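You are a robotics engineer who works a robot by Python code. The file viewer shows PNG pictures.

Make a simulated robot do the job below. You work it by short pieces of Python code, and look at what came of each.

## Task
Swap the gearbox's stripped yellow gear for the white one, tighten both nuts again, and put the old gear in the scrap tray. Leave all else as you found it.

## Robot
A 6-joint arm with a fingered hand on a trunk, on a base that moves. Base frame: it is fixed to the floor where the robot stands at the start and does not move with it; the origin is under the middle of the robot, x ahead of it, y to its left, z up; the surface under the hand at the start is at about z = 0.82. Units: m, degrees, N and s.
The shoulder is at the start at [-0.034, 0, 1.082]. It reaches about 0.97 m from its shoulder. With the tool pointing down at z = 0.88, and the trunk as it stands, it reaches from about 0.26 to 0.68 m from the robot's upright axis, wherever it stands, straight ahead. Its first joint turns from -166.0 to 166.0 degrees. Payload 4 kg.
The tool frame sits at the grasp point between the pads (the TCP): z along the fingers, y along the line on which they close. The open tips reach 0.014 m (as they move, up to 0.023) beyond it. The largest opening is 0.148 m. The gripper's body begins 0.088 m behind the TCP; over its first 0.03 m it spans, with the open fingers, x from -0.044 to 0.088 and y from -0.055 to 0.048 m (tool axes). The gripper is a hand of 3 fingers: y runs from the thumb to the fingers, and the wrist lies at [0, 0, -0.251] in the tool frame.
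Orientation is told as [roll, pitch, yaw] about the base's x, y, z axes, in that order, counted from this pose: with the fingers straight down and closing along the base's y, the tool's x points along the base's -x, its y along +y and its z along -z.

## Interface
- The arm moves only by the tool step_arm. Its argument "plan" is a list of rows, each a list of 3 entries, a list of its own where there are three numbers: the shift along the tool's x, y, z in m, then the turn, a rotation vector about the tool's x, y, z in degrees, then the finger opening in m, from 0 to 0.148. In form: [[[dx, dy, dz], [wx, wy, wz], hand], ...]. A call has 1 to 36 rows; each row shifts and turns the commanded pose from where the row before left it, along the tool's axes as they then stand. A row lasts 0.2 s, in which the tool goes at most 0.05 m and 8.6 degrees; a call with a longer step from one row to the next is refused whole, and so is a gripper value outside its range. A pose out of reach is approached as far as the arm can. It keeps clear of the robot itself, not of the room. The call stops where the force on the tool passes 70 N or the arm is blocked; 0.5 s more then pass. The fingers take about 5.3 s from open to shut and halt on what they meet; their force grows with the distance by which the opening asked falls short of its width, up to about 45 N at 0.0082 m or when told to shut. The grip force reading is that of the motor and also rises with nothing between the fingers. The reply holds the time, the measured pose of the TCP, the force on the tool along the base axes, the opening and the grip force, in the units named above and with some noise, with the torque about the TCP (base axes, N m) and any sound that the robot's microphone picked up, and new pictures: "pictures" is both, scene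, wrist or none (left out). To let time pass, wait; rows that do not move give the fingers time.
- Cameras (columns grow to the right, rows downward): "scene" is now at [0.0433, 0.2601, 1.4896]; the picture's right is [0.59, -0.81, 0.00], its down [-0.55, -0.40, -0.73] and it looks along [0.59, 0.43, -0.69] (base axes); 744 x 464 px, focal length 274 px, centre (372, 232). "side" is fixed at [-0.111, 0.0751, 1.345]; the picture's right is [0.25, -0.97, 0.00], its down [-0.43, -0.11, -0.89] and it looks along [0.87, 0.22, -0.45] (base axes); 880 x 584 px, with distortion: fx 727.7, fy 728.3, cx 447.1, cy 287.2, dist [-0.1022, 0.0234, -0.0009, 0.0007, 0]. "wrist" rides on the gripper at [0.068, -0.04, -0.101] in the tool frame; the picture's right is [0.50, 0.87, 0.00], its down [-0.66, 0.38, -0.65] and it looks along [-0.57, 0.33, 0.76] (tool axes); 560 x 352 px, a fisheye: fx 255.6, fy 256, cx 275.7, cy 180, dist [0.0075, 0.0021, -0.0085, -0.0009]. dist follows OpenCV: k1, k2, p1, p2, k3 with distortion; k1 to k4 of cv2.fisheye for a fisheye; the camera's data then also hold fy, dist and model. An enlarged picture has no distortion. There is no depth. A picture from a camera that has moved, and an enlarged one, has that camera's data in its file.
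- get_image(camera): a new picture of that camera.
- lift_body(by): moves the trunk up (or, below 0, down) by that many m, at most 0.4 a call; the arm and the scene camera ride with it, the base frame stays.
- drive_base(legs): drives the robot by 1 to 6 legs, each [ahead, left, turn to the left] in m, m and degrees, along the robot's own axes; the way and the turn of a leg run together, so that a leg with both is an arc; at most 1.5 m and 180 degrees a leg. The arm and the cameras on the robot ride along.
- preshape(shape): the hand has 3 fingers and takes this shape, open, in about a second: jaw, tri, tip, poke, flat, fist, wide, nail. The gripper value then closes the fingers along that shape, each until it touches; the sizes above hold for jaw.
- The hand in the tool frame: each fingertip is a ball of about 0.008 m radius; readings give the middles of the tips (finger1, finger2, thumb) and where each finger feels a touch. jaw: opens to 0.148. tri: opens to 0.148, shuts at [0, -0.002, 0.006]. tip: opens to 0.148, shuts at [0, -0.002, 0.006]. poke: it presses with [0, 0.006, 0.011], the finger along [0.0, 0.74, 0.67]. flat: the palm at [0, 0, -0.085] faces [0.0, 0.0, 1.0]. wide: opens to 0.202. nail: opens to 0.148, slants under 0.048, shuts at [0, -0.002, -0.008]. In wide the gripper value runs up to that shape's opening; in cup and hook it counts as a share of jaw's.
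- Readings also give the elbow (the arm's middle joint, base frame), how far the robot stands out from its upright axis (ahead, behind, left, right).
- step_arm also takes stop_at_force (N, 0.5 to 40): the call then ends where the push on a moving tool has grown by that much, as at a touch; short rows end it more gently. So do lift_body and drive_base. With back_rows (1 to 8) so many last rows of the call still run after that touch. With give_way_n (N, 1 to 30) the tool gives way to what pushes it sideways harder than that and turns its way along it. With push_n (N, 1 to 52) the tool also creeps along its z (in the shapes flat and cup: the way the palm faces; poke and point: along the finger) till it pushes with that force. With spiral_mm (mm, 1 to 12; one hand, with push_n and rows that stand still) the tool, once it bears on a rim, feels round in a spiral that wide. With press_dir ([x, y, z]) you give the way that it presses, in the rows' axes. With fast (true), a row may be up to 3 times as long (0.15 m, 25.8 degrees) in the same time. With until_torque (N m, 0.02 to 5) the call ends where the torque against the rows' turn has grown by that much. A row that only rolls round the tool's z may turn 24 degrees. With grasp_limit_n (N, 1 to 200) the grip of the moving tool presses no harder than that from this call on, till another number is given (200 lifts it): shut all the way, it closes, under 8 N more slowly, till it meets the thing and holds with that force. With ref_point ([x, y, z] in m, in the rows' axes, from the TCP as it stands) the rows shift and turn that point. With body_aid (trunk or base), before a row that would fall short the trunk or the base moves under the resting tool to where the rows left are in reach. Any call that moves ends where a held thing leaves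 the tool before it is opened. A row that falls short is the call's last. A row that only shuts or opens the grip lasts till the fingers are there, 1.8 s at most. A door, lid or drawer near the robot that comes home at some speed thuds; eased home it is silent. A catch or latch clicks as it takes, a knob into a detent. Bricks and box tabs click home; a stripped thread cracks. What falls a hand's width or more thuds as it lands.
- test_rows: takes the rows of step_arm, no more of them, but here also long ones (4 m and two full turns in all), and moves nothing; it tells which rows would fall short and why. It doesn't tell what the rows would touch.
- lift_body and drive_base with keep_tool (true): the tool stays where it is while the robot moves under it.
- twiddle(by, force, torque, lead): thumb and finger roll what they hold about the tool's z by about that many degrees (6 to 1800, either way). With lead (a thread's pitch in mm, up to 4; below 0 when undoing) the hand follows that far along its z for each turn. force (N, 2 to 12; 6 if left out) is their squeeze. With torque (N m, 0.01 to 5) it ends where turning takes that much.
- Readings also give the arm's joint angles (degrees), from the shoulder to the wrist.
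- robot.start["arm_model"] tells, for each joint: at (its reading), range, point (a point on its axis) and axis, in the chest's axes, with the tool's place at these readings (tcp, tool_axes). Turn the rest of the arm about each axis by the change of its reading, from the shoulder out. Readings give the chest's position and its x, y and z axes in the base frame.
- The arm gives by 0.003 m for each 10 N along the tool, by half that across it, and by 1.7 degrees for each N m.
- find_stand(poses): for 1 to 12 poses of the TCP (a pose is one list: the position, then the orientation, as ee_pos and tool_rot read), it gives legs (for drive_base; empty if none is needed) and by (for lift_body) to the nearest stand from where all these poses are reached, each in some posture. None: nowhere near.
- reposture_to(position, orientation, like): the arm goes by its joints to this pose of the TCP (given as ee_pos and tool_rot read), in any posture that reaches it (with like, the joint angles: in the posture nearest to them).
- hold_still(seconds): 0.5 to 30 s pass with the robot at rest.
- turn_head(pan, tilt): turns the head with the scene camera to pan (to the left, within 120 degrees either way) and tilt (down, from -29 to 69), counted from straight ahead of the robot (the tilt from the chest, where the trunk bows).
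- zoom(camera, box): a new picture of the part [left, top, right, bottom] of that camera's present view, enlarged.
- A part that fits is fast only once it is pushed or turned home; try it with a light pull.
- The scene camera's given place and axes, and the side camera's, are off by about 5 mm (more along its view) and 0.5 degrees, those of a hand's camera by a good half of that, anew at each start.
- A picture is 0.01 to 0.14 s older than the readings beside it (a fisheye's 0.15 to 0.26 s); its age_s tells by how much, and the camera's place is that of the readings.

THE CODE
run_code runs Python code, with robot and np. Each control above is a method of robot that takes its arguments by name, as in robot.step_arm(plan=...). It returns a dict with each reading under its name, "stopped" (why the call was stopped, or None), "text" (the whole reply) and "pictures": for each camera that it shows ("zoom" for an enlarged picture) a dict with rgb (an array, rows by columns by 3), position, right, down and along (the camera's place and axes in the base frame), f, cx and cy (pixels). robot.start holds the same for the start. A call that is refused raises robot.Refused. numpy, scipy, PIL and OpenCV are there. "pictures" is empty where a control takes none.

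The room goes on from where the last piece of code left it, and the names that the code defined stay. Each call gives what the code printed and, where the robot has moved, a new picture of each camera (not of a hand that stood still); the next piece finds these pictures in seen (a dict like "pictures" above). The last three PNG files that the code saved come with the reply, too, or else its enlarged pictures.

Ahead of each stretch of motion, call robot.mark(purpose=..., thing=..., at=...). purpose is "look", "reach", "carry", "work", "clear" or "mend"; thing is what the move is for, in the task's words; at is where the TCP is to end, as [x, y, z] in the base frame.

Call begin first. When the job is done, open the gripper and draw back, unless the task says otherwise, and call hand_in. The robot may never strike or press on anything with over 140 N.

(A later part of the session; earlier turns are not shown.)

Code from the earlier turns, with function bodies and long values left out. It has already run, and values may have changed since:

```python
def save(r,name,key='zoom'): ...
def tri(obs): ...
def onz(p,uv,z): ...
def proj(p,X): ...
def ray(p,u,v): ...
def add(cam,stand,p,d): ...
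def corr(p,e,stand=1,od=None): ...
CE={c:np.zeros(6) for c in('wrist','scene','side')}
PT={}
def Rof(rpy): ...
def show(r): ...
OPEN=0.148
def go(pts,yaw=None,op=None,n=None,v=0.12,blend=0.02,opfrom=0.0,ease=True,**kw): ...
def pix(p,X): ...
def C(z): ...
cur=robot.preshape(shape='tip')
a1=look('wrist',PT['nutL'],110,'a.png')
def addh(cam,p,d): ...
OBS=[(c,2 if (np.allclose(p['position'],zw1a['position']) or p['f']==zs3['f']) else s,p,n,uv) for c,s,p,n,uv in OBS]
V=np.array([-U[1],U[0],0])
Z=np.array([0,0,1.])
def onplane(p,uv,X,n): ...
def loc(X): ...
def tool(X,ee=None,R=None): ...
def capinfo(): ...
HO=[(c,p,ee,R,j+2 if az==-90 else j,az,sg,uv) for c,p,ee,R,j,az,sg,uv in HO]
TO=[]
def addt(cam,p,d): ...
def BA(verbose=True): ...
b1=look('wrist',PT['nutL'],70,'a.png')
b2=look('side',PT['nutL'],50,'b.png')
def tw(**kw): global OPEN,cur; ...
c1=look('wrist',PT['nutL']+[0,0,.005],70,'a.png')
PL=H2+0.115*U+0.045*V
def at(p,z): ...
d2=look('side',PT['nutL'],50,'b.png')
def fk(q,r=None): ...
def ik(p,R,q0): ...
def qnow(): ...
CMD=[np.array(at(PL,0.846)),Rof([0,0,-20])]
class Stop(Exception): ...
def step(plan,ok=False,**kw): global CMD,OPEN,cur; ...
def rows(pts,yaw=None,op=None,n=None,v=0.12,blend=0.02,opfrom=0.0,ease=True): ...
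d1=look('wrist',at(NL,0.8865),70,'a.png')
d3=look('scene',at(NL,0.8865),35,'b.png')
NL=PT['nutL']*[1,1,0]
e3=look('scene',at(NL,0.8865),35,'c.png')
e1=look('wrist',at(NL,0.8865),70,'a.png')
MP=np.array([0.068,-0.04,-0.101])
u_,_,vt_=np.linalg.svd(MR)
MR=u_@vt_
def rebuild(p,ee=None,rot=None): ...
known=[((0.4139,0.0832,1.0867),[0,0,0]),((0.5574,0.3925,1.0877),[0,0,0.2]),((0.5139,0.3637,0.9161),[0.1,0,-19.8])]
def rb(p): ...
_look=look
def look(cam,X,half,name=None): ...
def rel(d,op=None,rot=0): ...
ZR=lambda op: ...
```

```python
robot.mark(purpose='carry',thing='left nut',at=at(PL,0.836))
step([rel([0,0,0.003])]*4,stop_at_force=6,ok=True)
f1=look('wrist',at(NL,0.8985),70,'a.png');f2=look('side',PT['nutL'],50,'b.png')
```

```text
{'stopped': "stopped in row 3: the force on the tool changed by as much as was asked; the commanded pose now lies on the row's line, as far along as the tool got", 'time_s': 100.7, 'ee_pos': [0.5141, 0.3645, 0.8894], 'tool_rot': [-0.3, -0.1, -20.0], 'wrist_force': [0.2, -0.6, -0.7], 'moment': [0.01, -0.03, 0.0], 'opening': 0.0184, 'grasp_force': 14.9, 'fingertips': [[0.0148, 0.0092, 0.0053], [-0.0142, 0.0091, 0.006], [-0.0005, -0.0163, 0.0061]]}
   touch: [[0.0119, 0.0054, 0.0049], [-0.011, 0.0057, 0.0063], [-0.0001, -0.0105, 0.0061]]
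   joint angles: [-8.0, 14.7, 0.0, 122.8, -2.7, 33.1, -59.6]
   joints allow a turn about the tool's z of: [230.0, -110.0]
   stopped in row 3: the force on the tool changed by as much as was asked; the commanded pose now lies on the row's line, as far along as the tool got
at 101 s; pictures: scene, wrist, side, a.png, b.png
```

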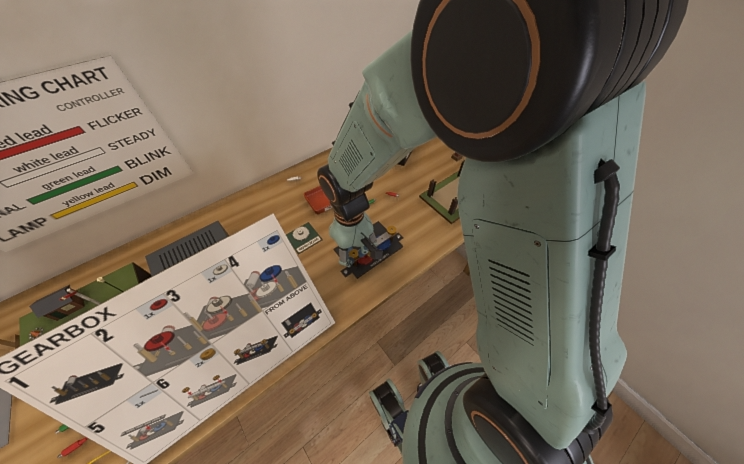

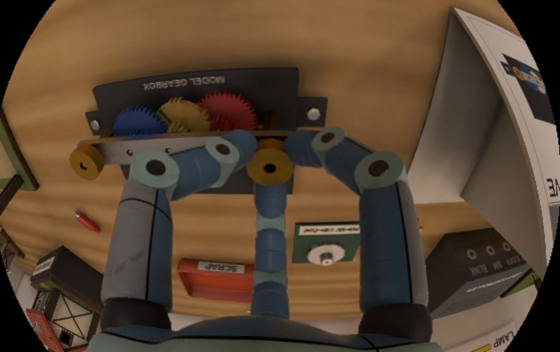

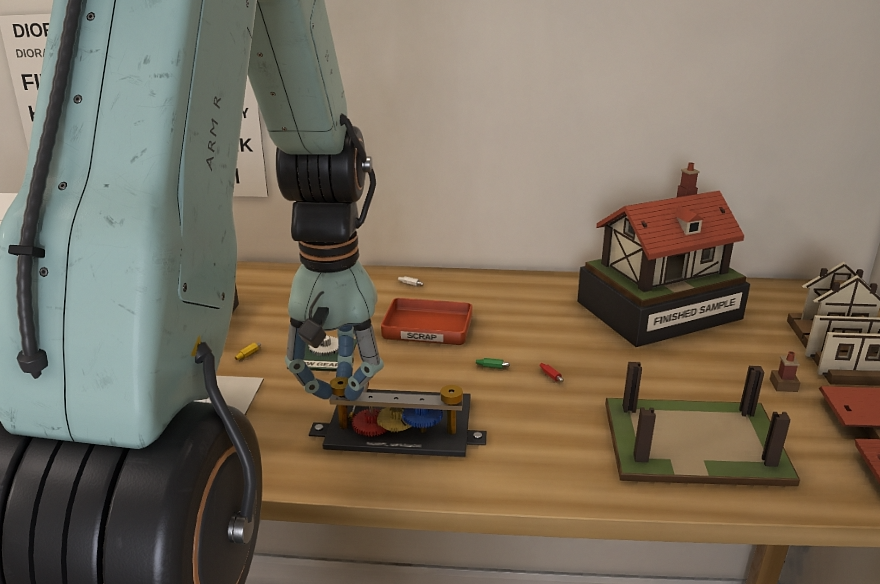

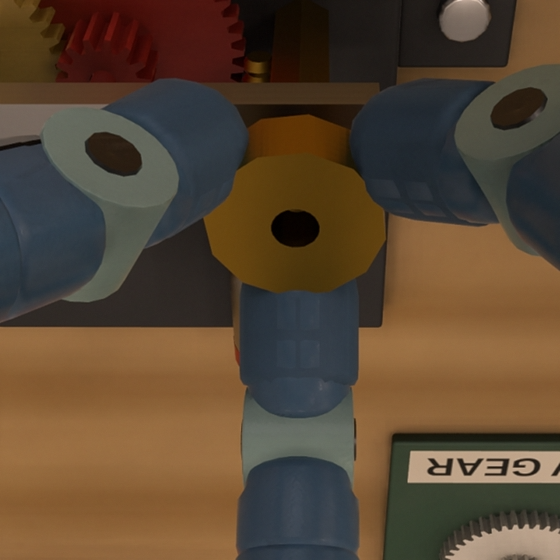

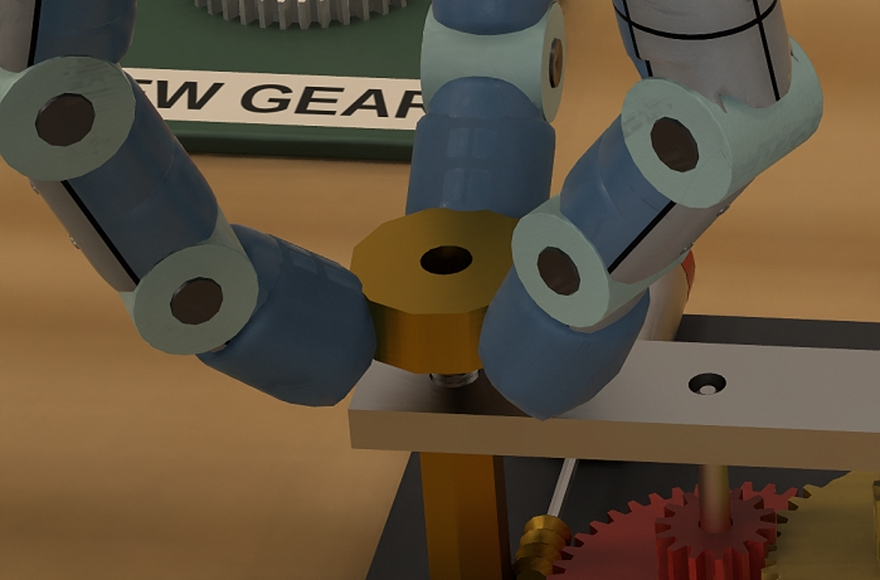

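```python
CMD[1]=Rof([0,0,-20])
step([[[0,0,-0.0003],[0,0,-8],0.0],[[0,0,-0.0007],[0,0,-8],0.0]]+[[[0,0,-0.0015],[0,0,-8],0.0]]*7,stop_at_force=7,ok=True)
f1=look('wrist',cur['ee_pos'],70,'a.png');f2=look('side',PT['nutL'],50,'b.png')
```

```text
{'stopped': None, 'time_s': 103.0, 'ee_pos': [0.5121, 0.3634, 0.9007], 'tool_rot': [-0.1, 0.0, 52.0], 'wrist_force': [-0.2, -0.2, -0.2], 'moment': [0.0, 0.01, 0.0], 'opening': 0.0189, 'grasp_force': 10.8, 'fingertips': [[0.0148, 0.0092, 0.0053], [-0.0162, 0.0088, 0.0061], [-0.0003, -0.017, 0.0057]]}
   touch: [[0.0108, 0.0048, 0.0049], [-0.012, 0.0049, 0.006], [-0.0004, -0.0116, 0.0059]]
   joint angles: [-8.0, 13.2, 0.0, 122.7, -2.3, 34.6, -132.0]
   joints allow a turn about the tool's z of: [300.0, -40.0]
   err mm [-2.  -1.1 -0.2] dq [ 0.0733 -0.2374  0.4706 -0.1229 -0.3021  0.0341] last dir [-1. -1. -1.  1.  1. -1.] chest [0.0795, 0.3086, 1.0873]
at 103 s; pictures: scene, wrist, side, a.png, b.png
```

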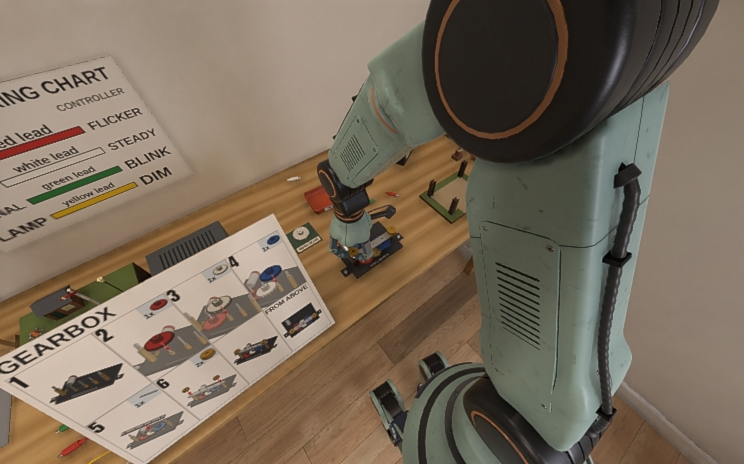

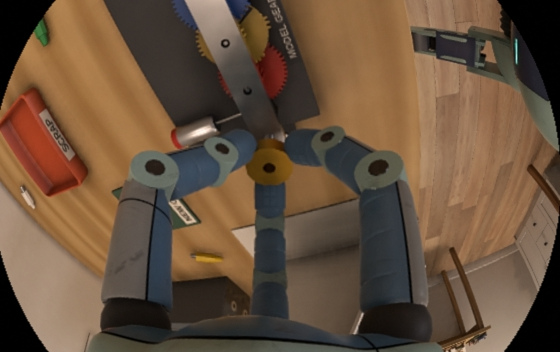

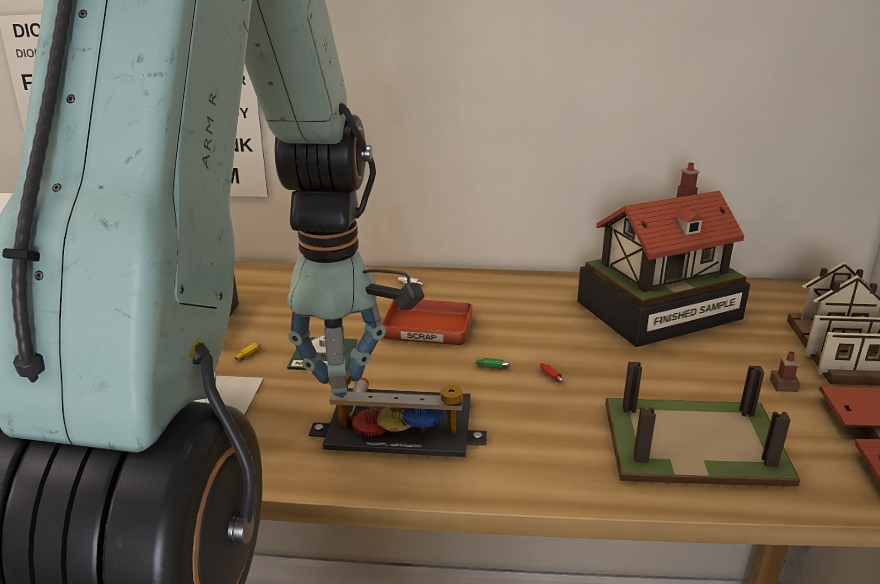

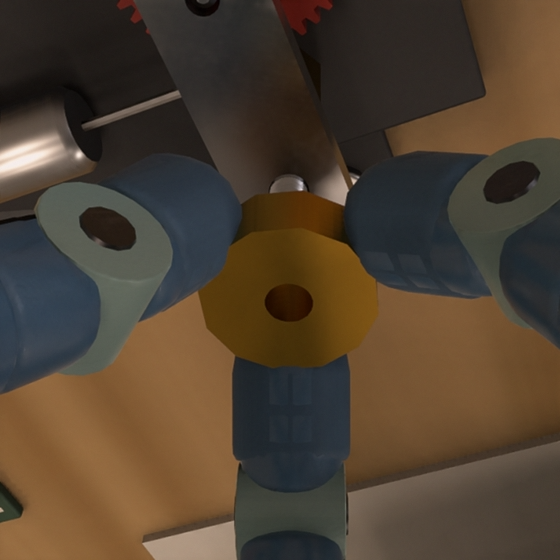

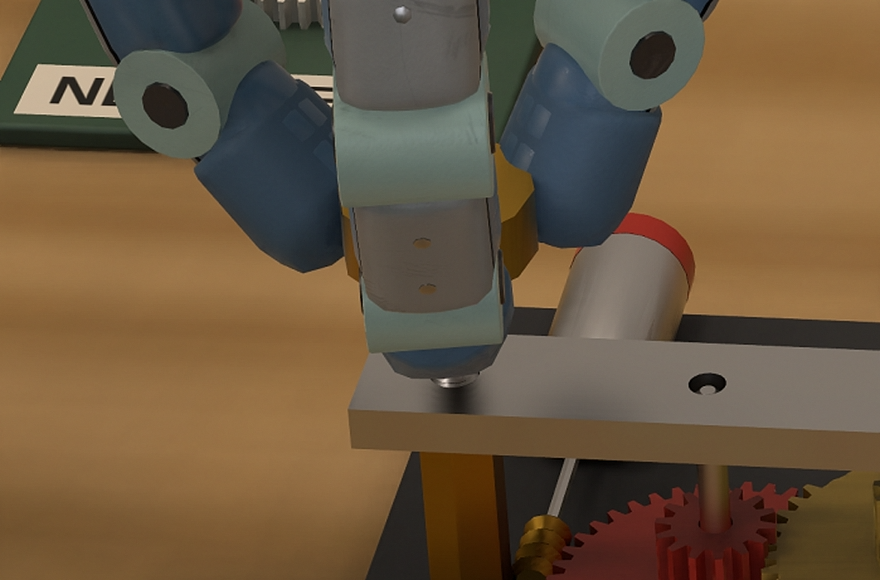

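```python
go([at(CMD[0],0.925),at(PL,0.915),at(PL,0.846)],yaw=-20,n=14,blend=0.04)
g1=look('wrist',cur['ee_pos'],70,'a.png');g2=look('side',at(NL,0.876),35,'b.png');g3=look('side',at(PL,0.835),45,'c.png')
```

```text
{'stopped': None, 'time_s': 106.1, 'ee_pos': [0.6303, 0.3698, 0.8446], 'tool_rot': [0.2, 0.0, -19.9], 'wrist_force': [-0.3, 0.1, -0.4], 'moment': [0.0, 0.01, -0.01], 'opening': 0.0188, 'grasp_force': 10.9, 'fingertips': [[0.0142, 0.0083, 0.0045], [-0.0158, 0.0078, 0.0059], [-0.0003, -0.017, 0.0057]]}
   touch: [[0.0106, 0.0052, 0.0049], [-0.0122, 0.0046, 0.0064], [0.0, -0.0113, 0.0055]]
   joint angles: [-6.5, 31.8, 0.0, 99.4, -1.3, 39.3, -62.5]
   joints allow a turn about the tool's z of: [230.0, -110.0]
   err mm [-0.8137  1.3465 -1.4   ] dq [-0.0691  0.0363  0.2486  0.2518 -0.3763 -0.2215] last dir [ 1.  1.  1. -1. -1.  1.] chest [0.0796, 0.3087, 1.0873]
at 106 s; pictures: scene, wrist, side, a.png, b.png, c.png
```

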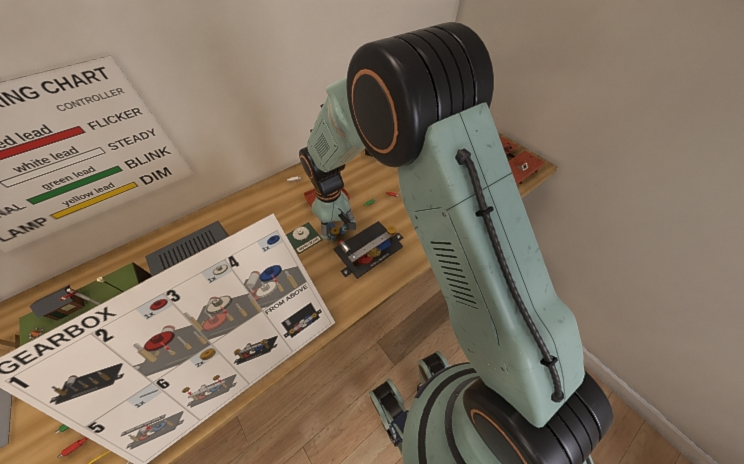

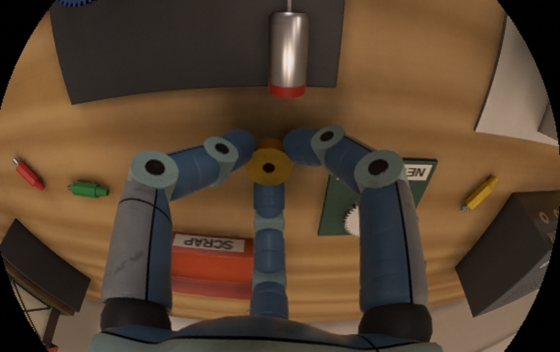

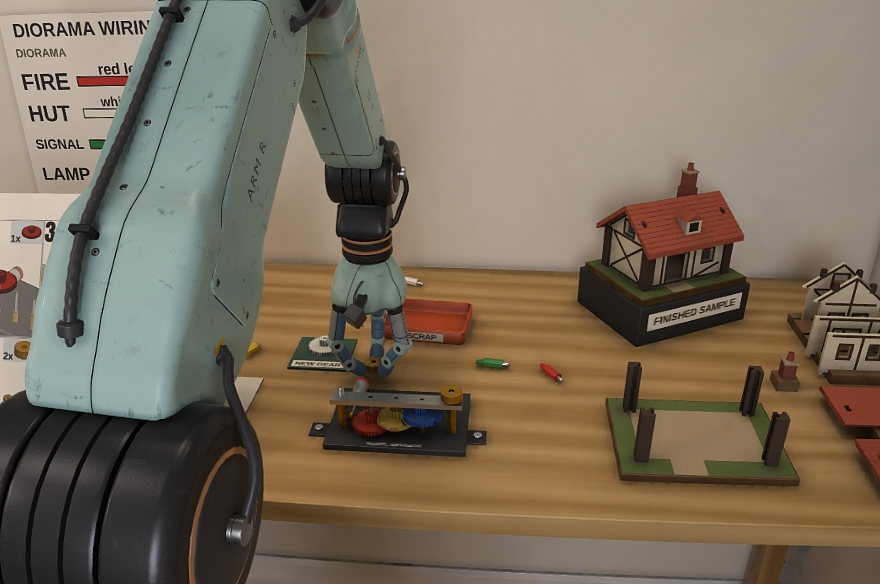

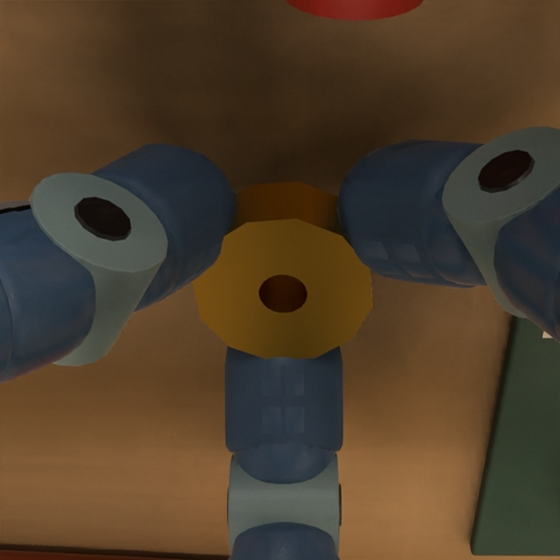

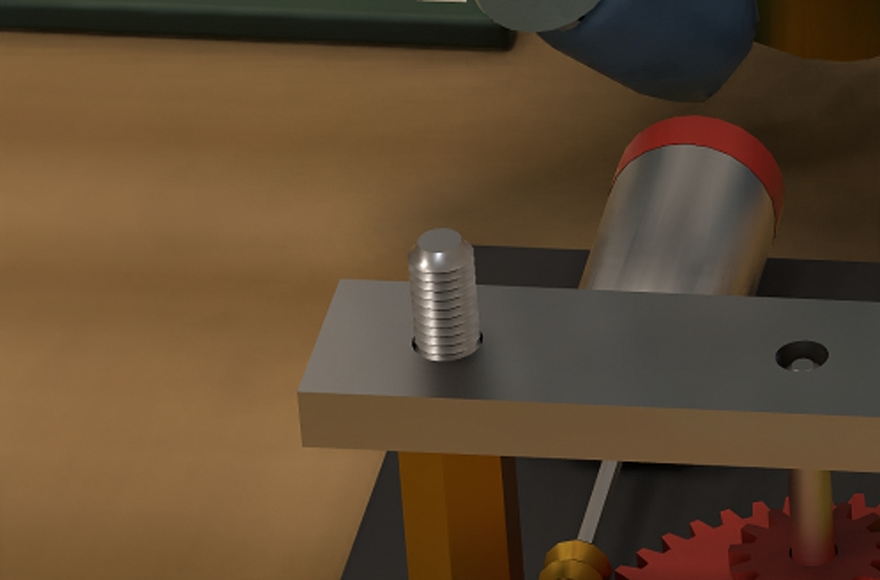

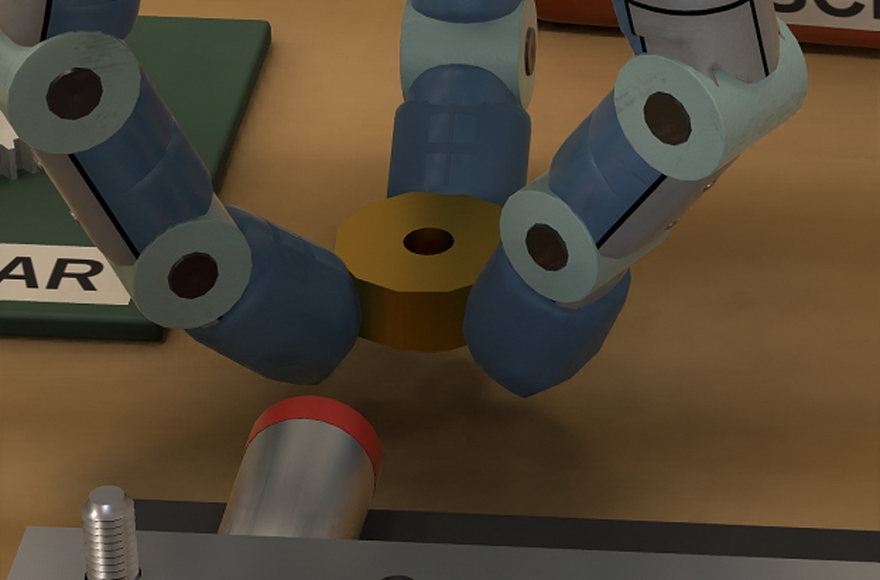

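```python
step([rel([0,0,-0.003])]*2+[rel([0,0,-0.0012])]*7,stop_at_force=2.5,ok=True)
g3=look('side',at(PL,0.835),45,'c.png')
```

```text
{'stopped': "stopped in row 8: the force on the tool changed by as much as was asked; the commanded pose now lies on the row's line, as far along as the tool got", 'time_s': 108.1, 'ee_pos': [0.6315, 0.37, 0.835], 'tool_rot': [0.2, -0.1, -19.8], 'wrist_force': [0.1, -0.2, 0.0], 'moment': [-0.02, 0.0, 0.01], 'opening': 0.0187, 'grasp_force': 11.0, 'fingertips': [[0.015, 0.0078, 0.0056], [-0.0158, 0.0078, 0.0059], [-0.0003, -0.017, 0.0057]]}
   touch: [[0.0105, 0.0047, 0.0054], [-0.0121, 0.0053, 0.005], [0.0, -0.0119, 0.0051]]
   joint angles: [-6.4, 32.9, 0.0, 99.4, -1.4, 38.3, -62.6]
   joints allow a turn about the tool's z of: [230.0, -110.0]
   stopped in row 8: the force on the tool changed by as much as was asked; the commanded pose now lies on the row's line, as far along as the tool got
at 108 s; pictures: scene, wrist, side, c.png
```

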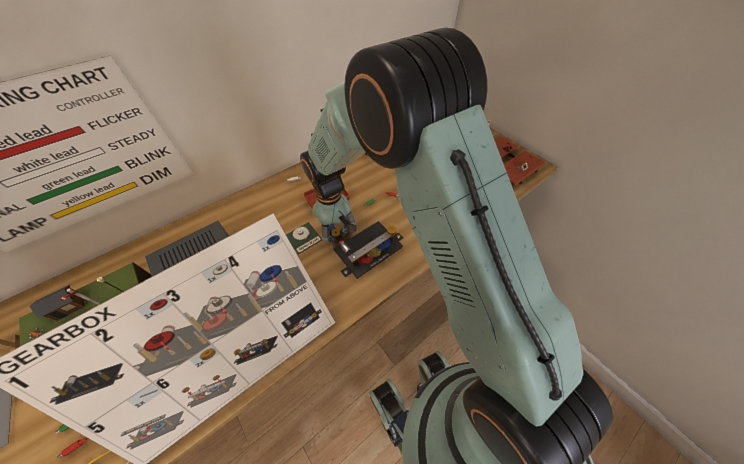

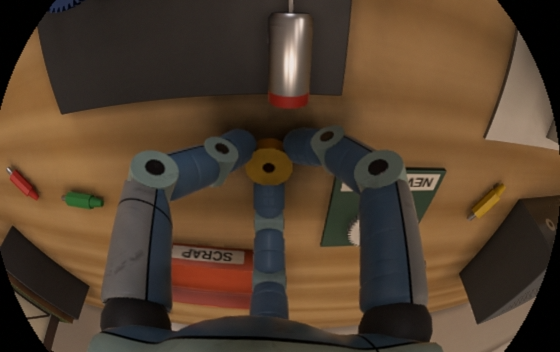

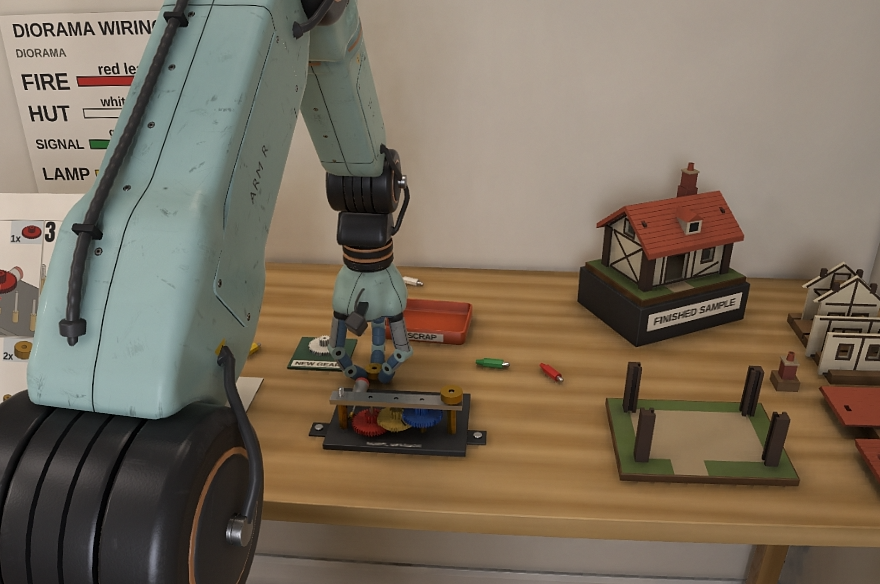

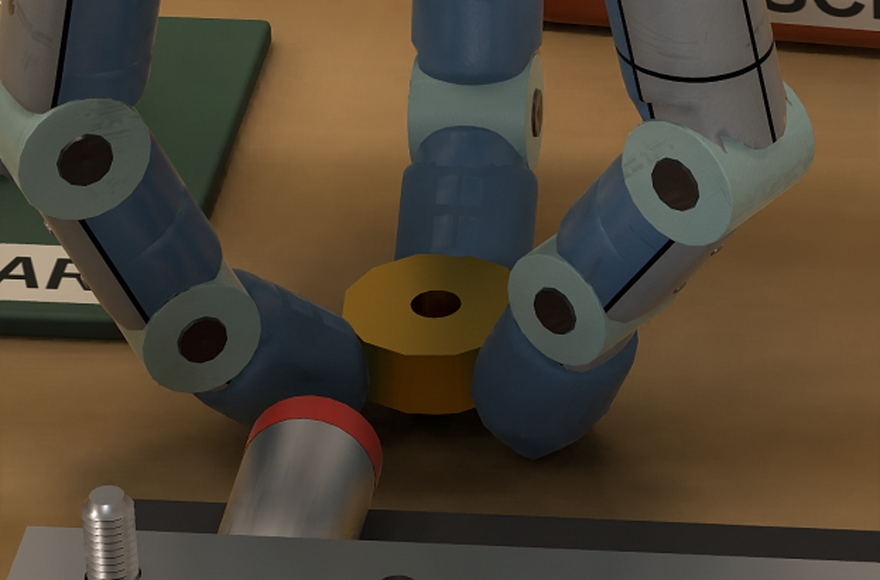

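```python
CMD[1]=Rof([0,0,-20])
NR=PT['nutR']*[1,1,0]
robot.mark(purpose='clear',thing='left nut',at=at(CMD[0],0.86))
step([ZR(0.034)])
robot.mark(purpose='reach',thing='right nut',at=at(NR,0.8865))
e=CMD[0].copy()
go([at(e,0.925),at(NR,0.925),at(NR,0.903)],yaw=-20,n=11,blend=0.04)
h1=look('wrist',PT['nutR'],70,'a.png');h2=look('side',PT['nutR'],50,'b.png');g4=look('side',at(PL,0.835),45,'c.png')
```

```text
{'stopped': None, 'time_s': 109.3, 'ee_pos': [0.6315, 0.37, 0.835], 'tool_rot': [0.2, -0.1, -19.8], 'wrist_force': [0.0, 0.1, 0.0], 'moment': [-0.01, 0.01, 0.01], 'opening': 0.035, 'grasp_force': 0.0, 'fingertips': [[0.0221, 0.0118, 0.0062], [-0.0221, 0.0122, 0.006], [0.0002, -0.0253, 0.0061]]}
   mean force: [-0.22, -0.02, 0.25]
   joint angles: [-6.4, 32.9, 0.0, 99.4, -1.3, 38.3, -62.7]
   joints allow a turn about the tool's z of: [230.0, -110.0]
   err mm [0. 0. 0.] dq [ 0.0651 -0.0848  0.18    0.2242 -0.2782 -0.4385] last dir [0. 0. 0. 0. 0. 0.] chest [0.0796, 0.3086, 1.0873]
{'stopped': None, 'time_s': 112.0, 'ee_pos': [0.5352, 0.2419, 0.9037], 'tool_rot': [0.0, 0.0, -19.8], 'wrist_force': [1.5, 0.1, 0.6], 'moment': [0.01, 0.01, 0.0], 'opening': 0.0339, 'grasp_force': 0.0, 'fingertips': [[0.0221, 0.0118, 0.0062], [-0.0221, 0.0122, 0.006], [0.0002, -0.0252, 0.0061]]}
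   joint angles: [9.5, 15.4, 0.0, 118.0, 2.5, 37.3, -81.4]
   joints allow a turn about the tool's z of: [250.0, -90.0]
   err mm [-0.8336 -1.2071  0.7   ] dq [ 0.1856 -0.1451  0.1025  0.0468  0.0485 -0.4191] last dir [ 1.  1.  1.  1. -1. -1.] chest [0.0795, 0.3087, 1.0873]
at 112 s; pictures: scene, wrist, side, a.png, b.png, c.png
```

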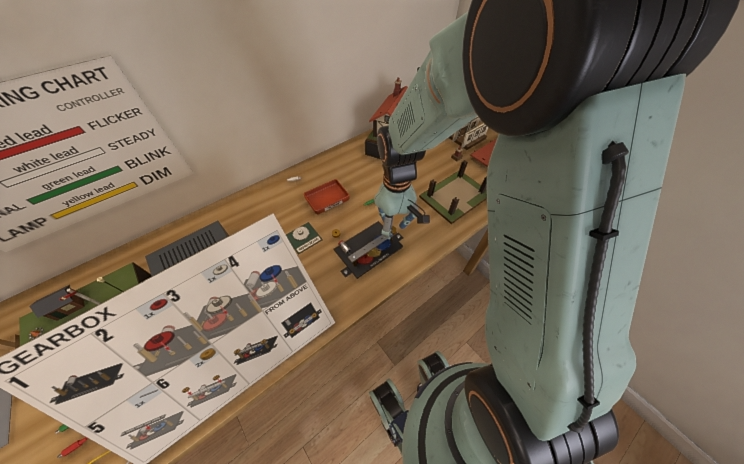

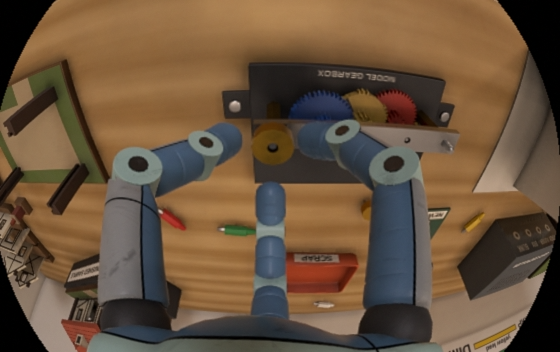

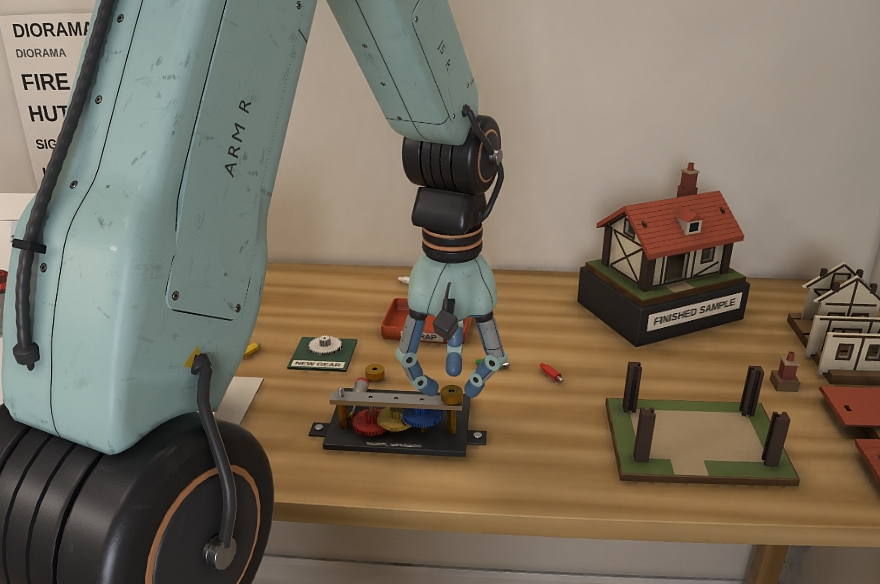

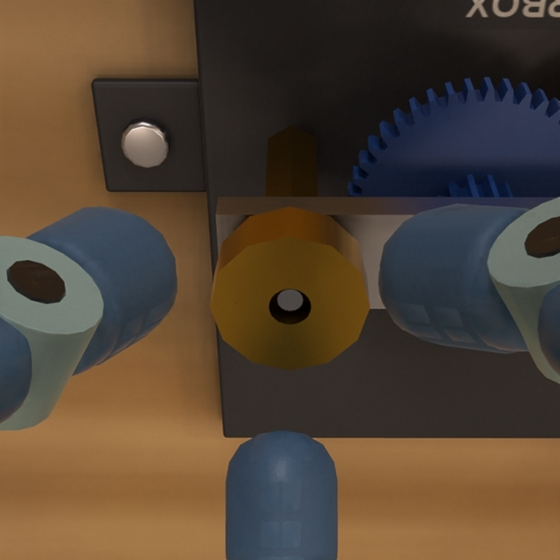

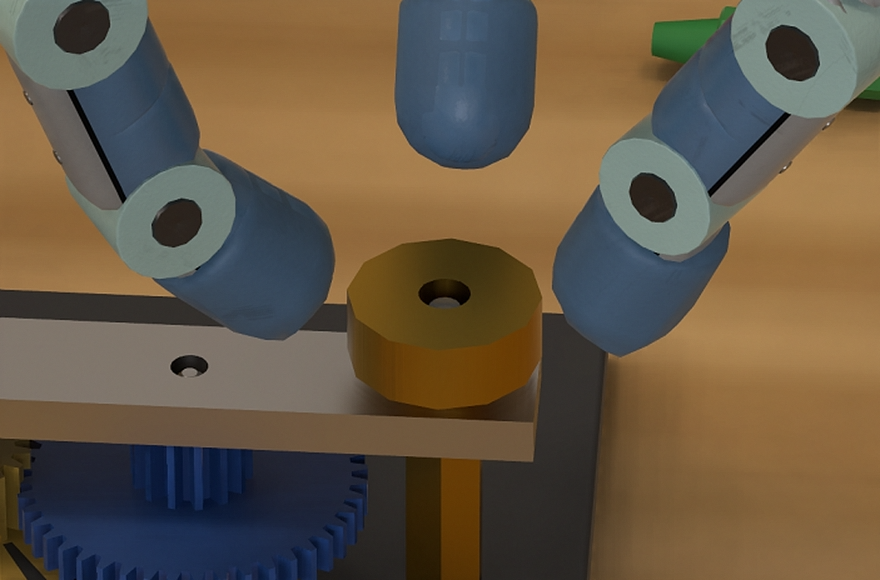

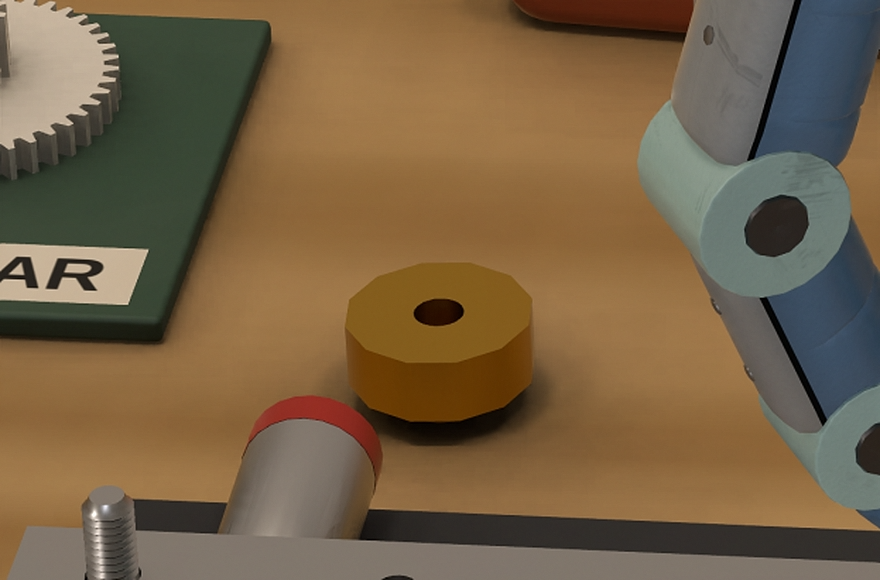

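```python
X=onz(C(h1),(290,306),0.8833);d=X-np.array(cur['ee_pos']);print(X,d)
print('parked L',onz(C(g4),(438.5,312),0.833))
go([at(CMD[0]+d*0.7,0.886)],op=0.030,n=4,stop_at_force=4)
h1=look('wrist',PT['nutR'],70,'a.png');h2=look('side',PT['nutR'],50,'b.png')
```

```text
[0.5367 0.2443 0.8833] [ 0.0015  0.0024 -0.0204]
parked L [0.6297 0.3691 0.833 ]
{'stopped': None, 'time_s': 113.2, 'ee_pos': [0.5357, 0.2439, 0.8859], 'tool_rot': [-0.1, 0.0, -19.8], 'wrist_force': [-0.1, 0.5, 1.2], 'moment': [0.04, 0.03, 0.03], 'opening': 0.0293, 'grasp_force': 0.2, 'fingertips': [[0.02, 0.0117, 0.0066], [-0.0204, 0.0114, 0.0053], [0.0005, -0.0232, 0.005]]}
   touch: [[0.0166, 0.0135, 0.0154], -, -]
   joint angles: [9.2, 17.6, 0.0, 118.3, 2.5, 34.8, -81.2]
   joints allow a turn about the tool's z of: [250.0, -90.0]
   err mm [-1.3873 -0.8712 -0.1   ] dq [ 0.0878 -0.1063  0.2304 -0.1405 -0.1057 -0.1743] last dir [-1.  1.  1.  1. -1.  1.] chest [0.0796, 0.3087, 1.0873]
at 113 s; pictures: scene, wrist, side, a.png, b.png
```

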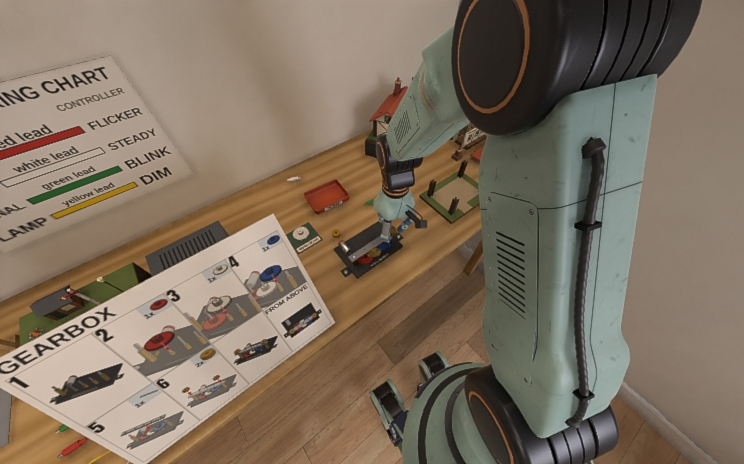

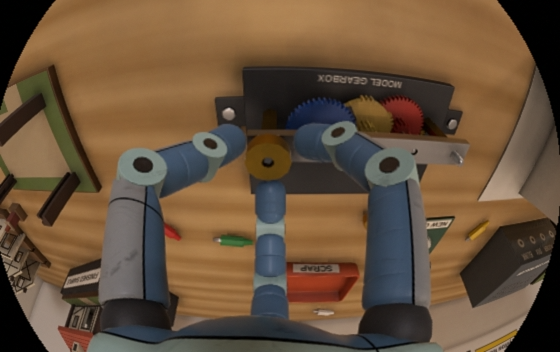

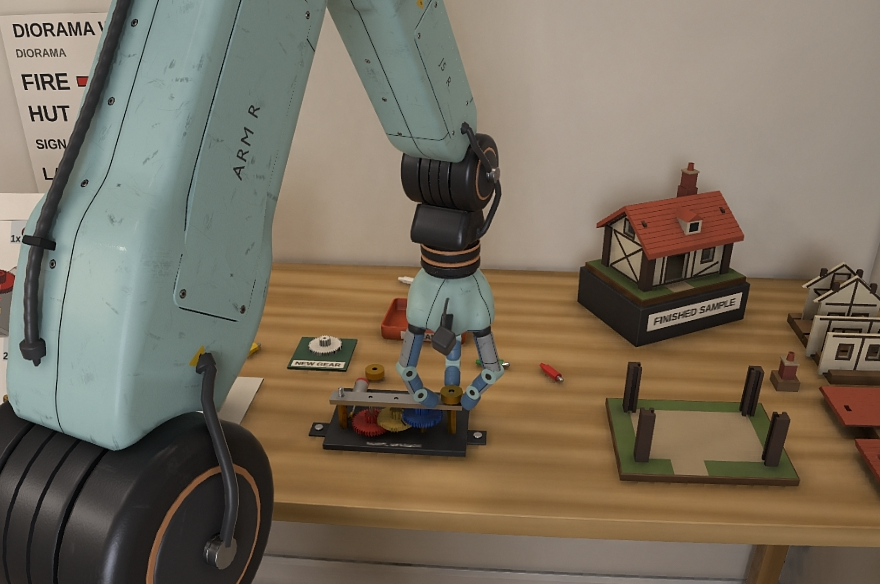

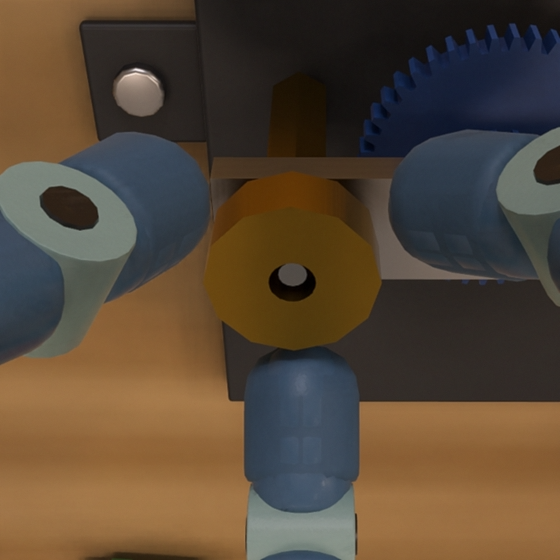

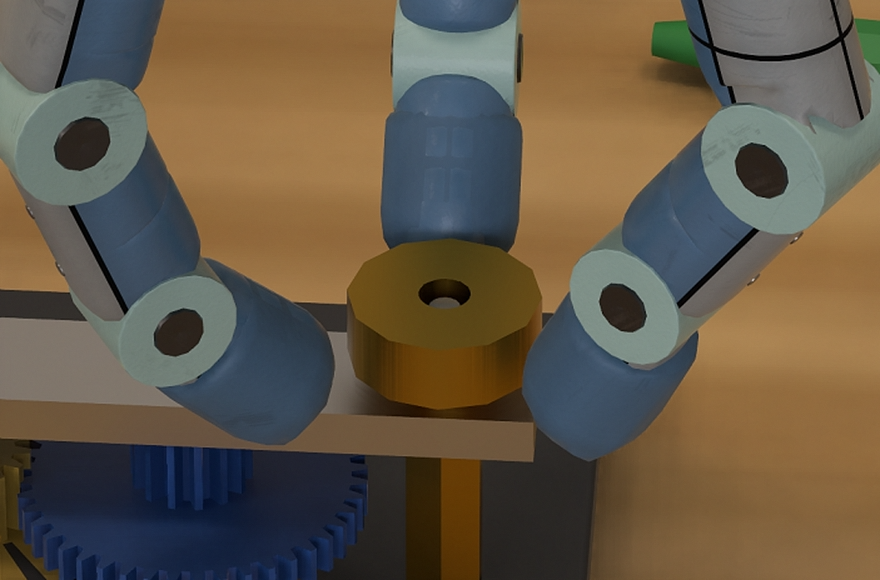

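```python
robot.mark(purpose='work',thing='right nut',at=at(NR,0.893))
step([rel(-0.0008*V+0.0009*Z,0.0),ZR(0.0)],grasp_limit_n=15)
tw(by=-1440,lead=-0.7,force=10)
CMD=[np.array(cur['ee_pos']),Rof(cur['tool_rot'])]
h1=look('wrist',cur['ee_pos'],70,'a.png');h2=look('side',PT['nutR'],50,'b.png')
```

```text
{'stopped': None, 'time_s': 114.0, 'ee_pos': [0.5364, 0.2435, 0.8866], 'tool_rot': [0.0, 0.0, -19.8], 'wrist_force': [0.8, -0.6, 0.2], 'moment': [0.01, -0.03, 0.01], 'opening': 0.0169, 'grasp_force': 14.8, 'fingertips': [[0.0156, 0.0093, 0.0063], [-0.0154, 0.0085, 0.0069], [0.0002, -0.0183, 0.0075]]}
   touch: [[0.0105, 0.0039, 0.0062], [-0.0098, 0.0056, 0.0069], [0.0011, -0.0126, 0.007]]
   joint angles: [9.3, 17.5, 0.0, 118.2, 2.6, 35.0, -81.3]
   joints allow a turn about the tool's z of: [250.0, -90.0]
   err mm [-0.829  -0.4838 -0.3   ] dq [ 0.0819 -0.0401  0.1547  0.0304 -0.1119 -0.3087] last dir [ 1. -1. -1.  1.  1. -1.] chest [0.0796, 0.3088, 1.0873]
{'stopped': None, 'time_s': 175.6, 'ee_pos': [0.5361, 0.2427, 0.8877], 'tool_rot': [0.1, 0.6, 50.5], 'wrist_force': [-0.1, -0.3, 0.2], 'moment': [0.01, 0.0, -0.01], 'opening': 0.0283, 'grasp_force': 0.1, 'fingertips': [[0.0177, 0.0106, 0.0055], [-0.0187, 0.0109, 0.0055], [-0.0003, -0.021, 0.0053]]}
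   mean force: [0.0, -0.06, -0.29]
   joint angles: [9.1, 17.6, 0.0, 117.7, 1.9, 35.9, -150.9]
   fingers rolled: -970.0
   strokes: 6
at 176 s; pictures: scene, wrist, side, a.png, b.png
```

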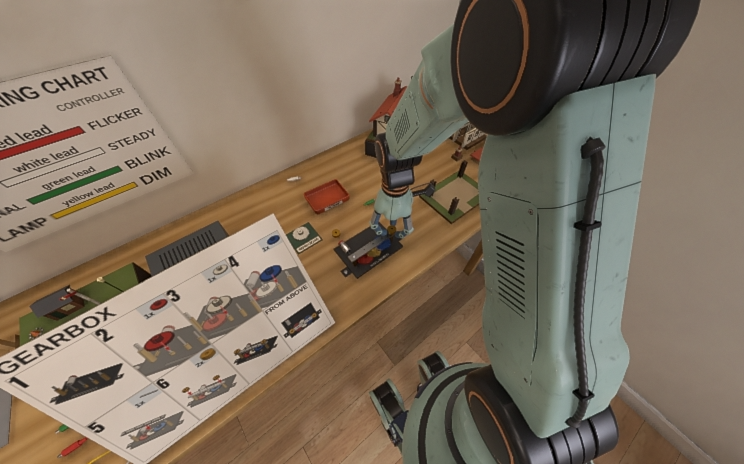

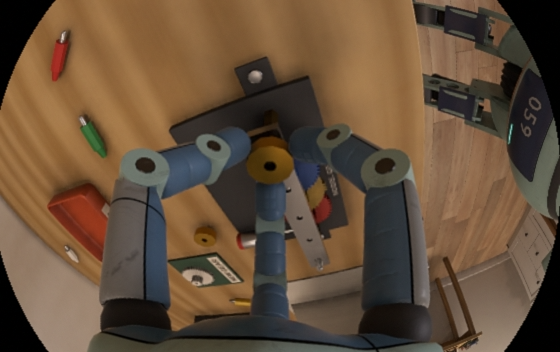

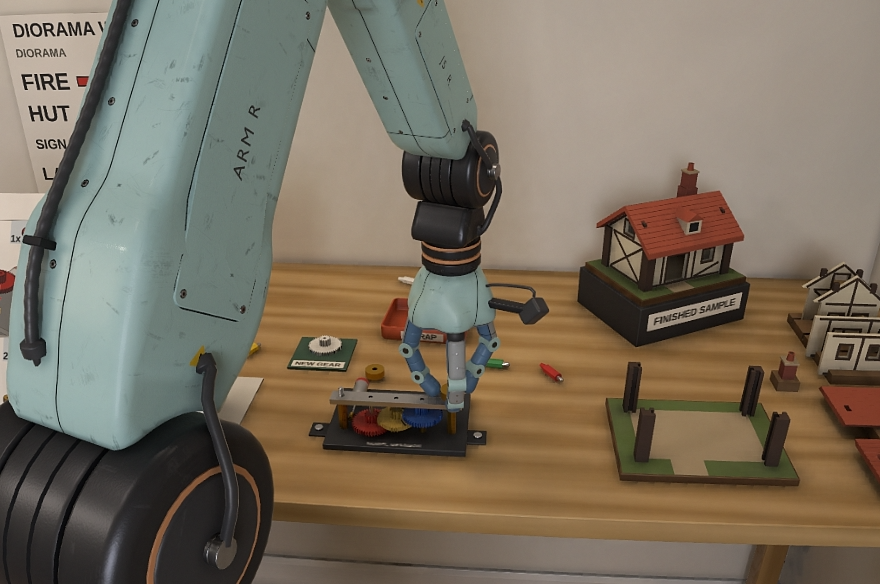

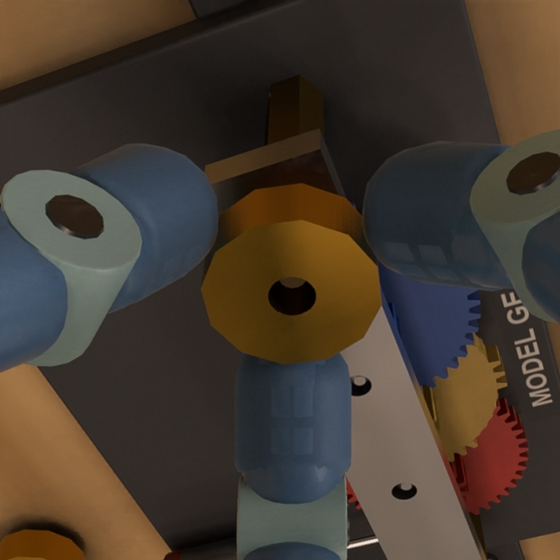

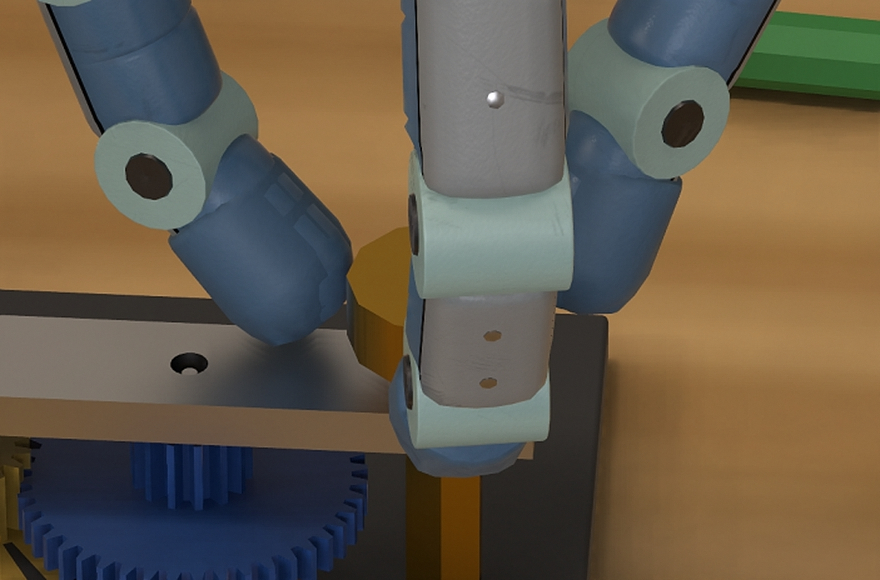

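```python
tw(by=-720,lead=-0.7,force=12)
CMD=[np.array(cur['ee_pos']),Rof(cur['tool_rot'])]
h1=look('wrist',cur['ee_pos'],70,'a.png');h2=look('side',PT['nutR'],50,'b.png')
```

```text
{'stopped': 'it has come off its thread and is still held', 'time_s': 189.7, 'ee_pos': [0.5372, 0.2426, 0.8915], 'tool_rot': [0.0, 0.6, 50.5], 'wrist_force': [0.0, 0.3, -0.1], 'moment': [-0.03, 0.03, -0.01], 'opening': 0.0185, 'grasp_force': 8.5, 'fingertips': [[0.0147, 0.0092, 0.0062], [-0.0155, 0.0086, 0.0058], [-0.0001, -0.0167, 0.0063]]}
   touch: [[0.0104, 0.0051, 0.0063], [-0.0123, 0.0048, 0.0055], [-0.0006, -0.0126, 0.0066]]
   joint angles: [9.1, 17.1, 0.0, 117.8, 1.8, 36.2, -150.7]
   fingers rolled: -180.0
   strokes: 2
   stopped: it has come off its thread and is still held
at 190 s; pictures: scene, wrist, side, a.png, b.png
```

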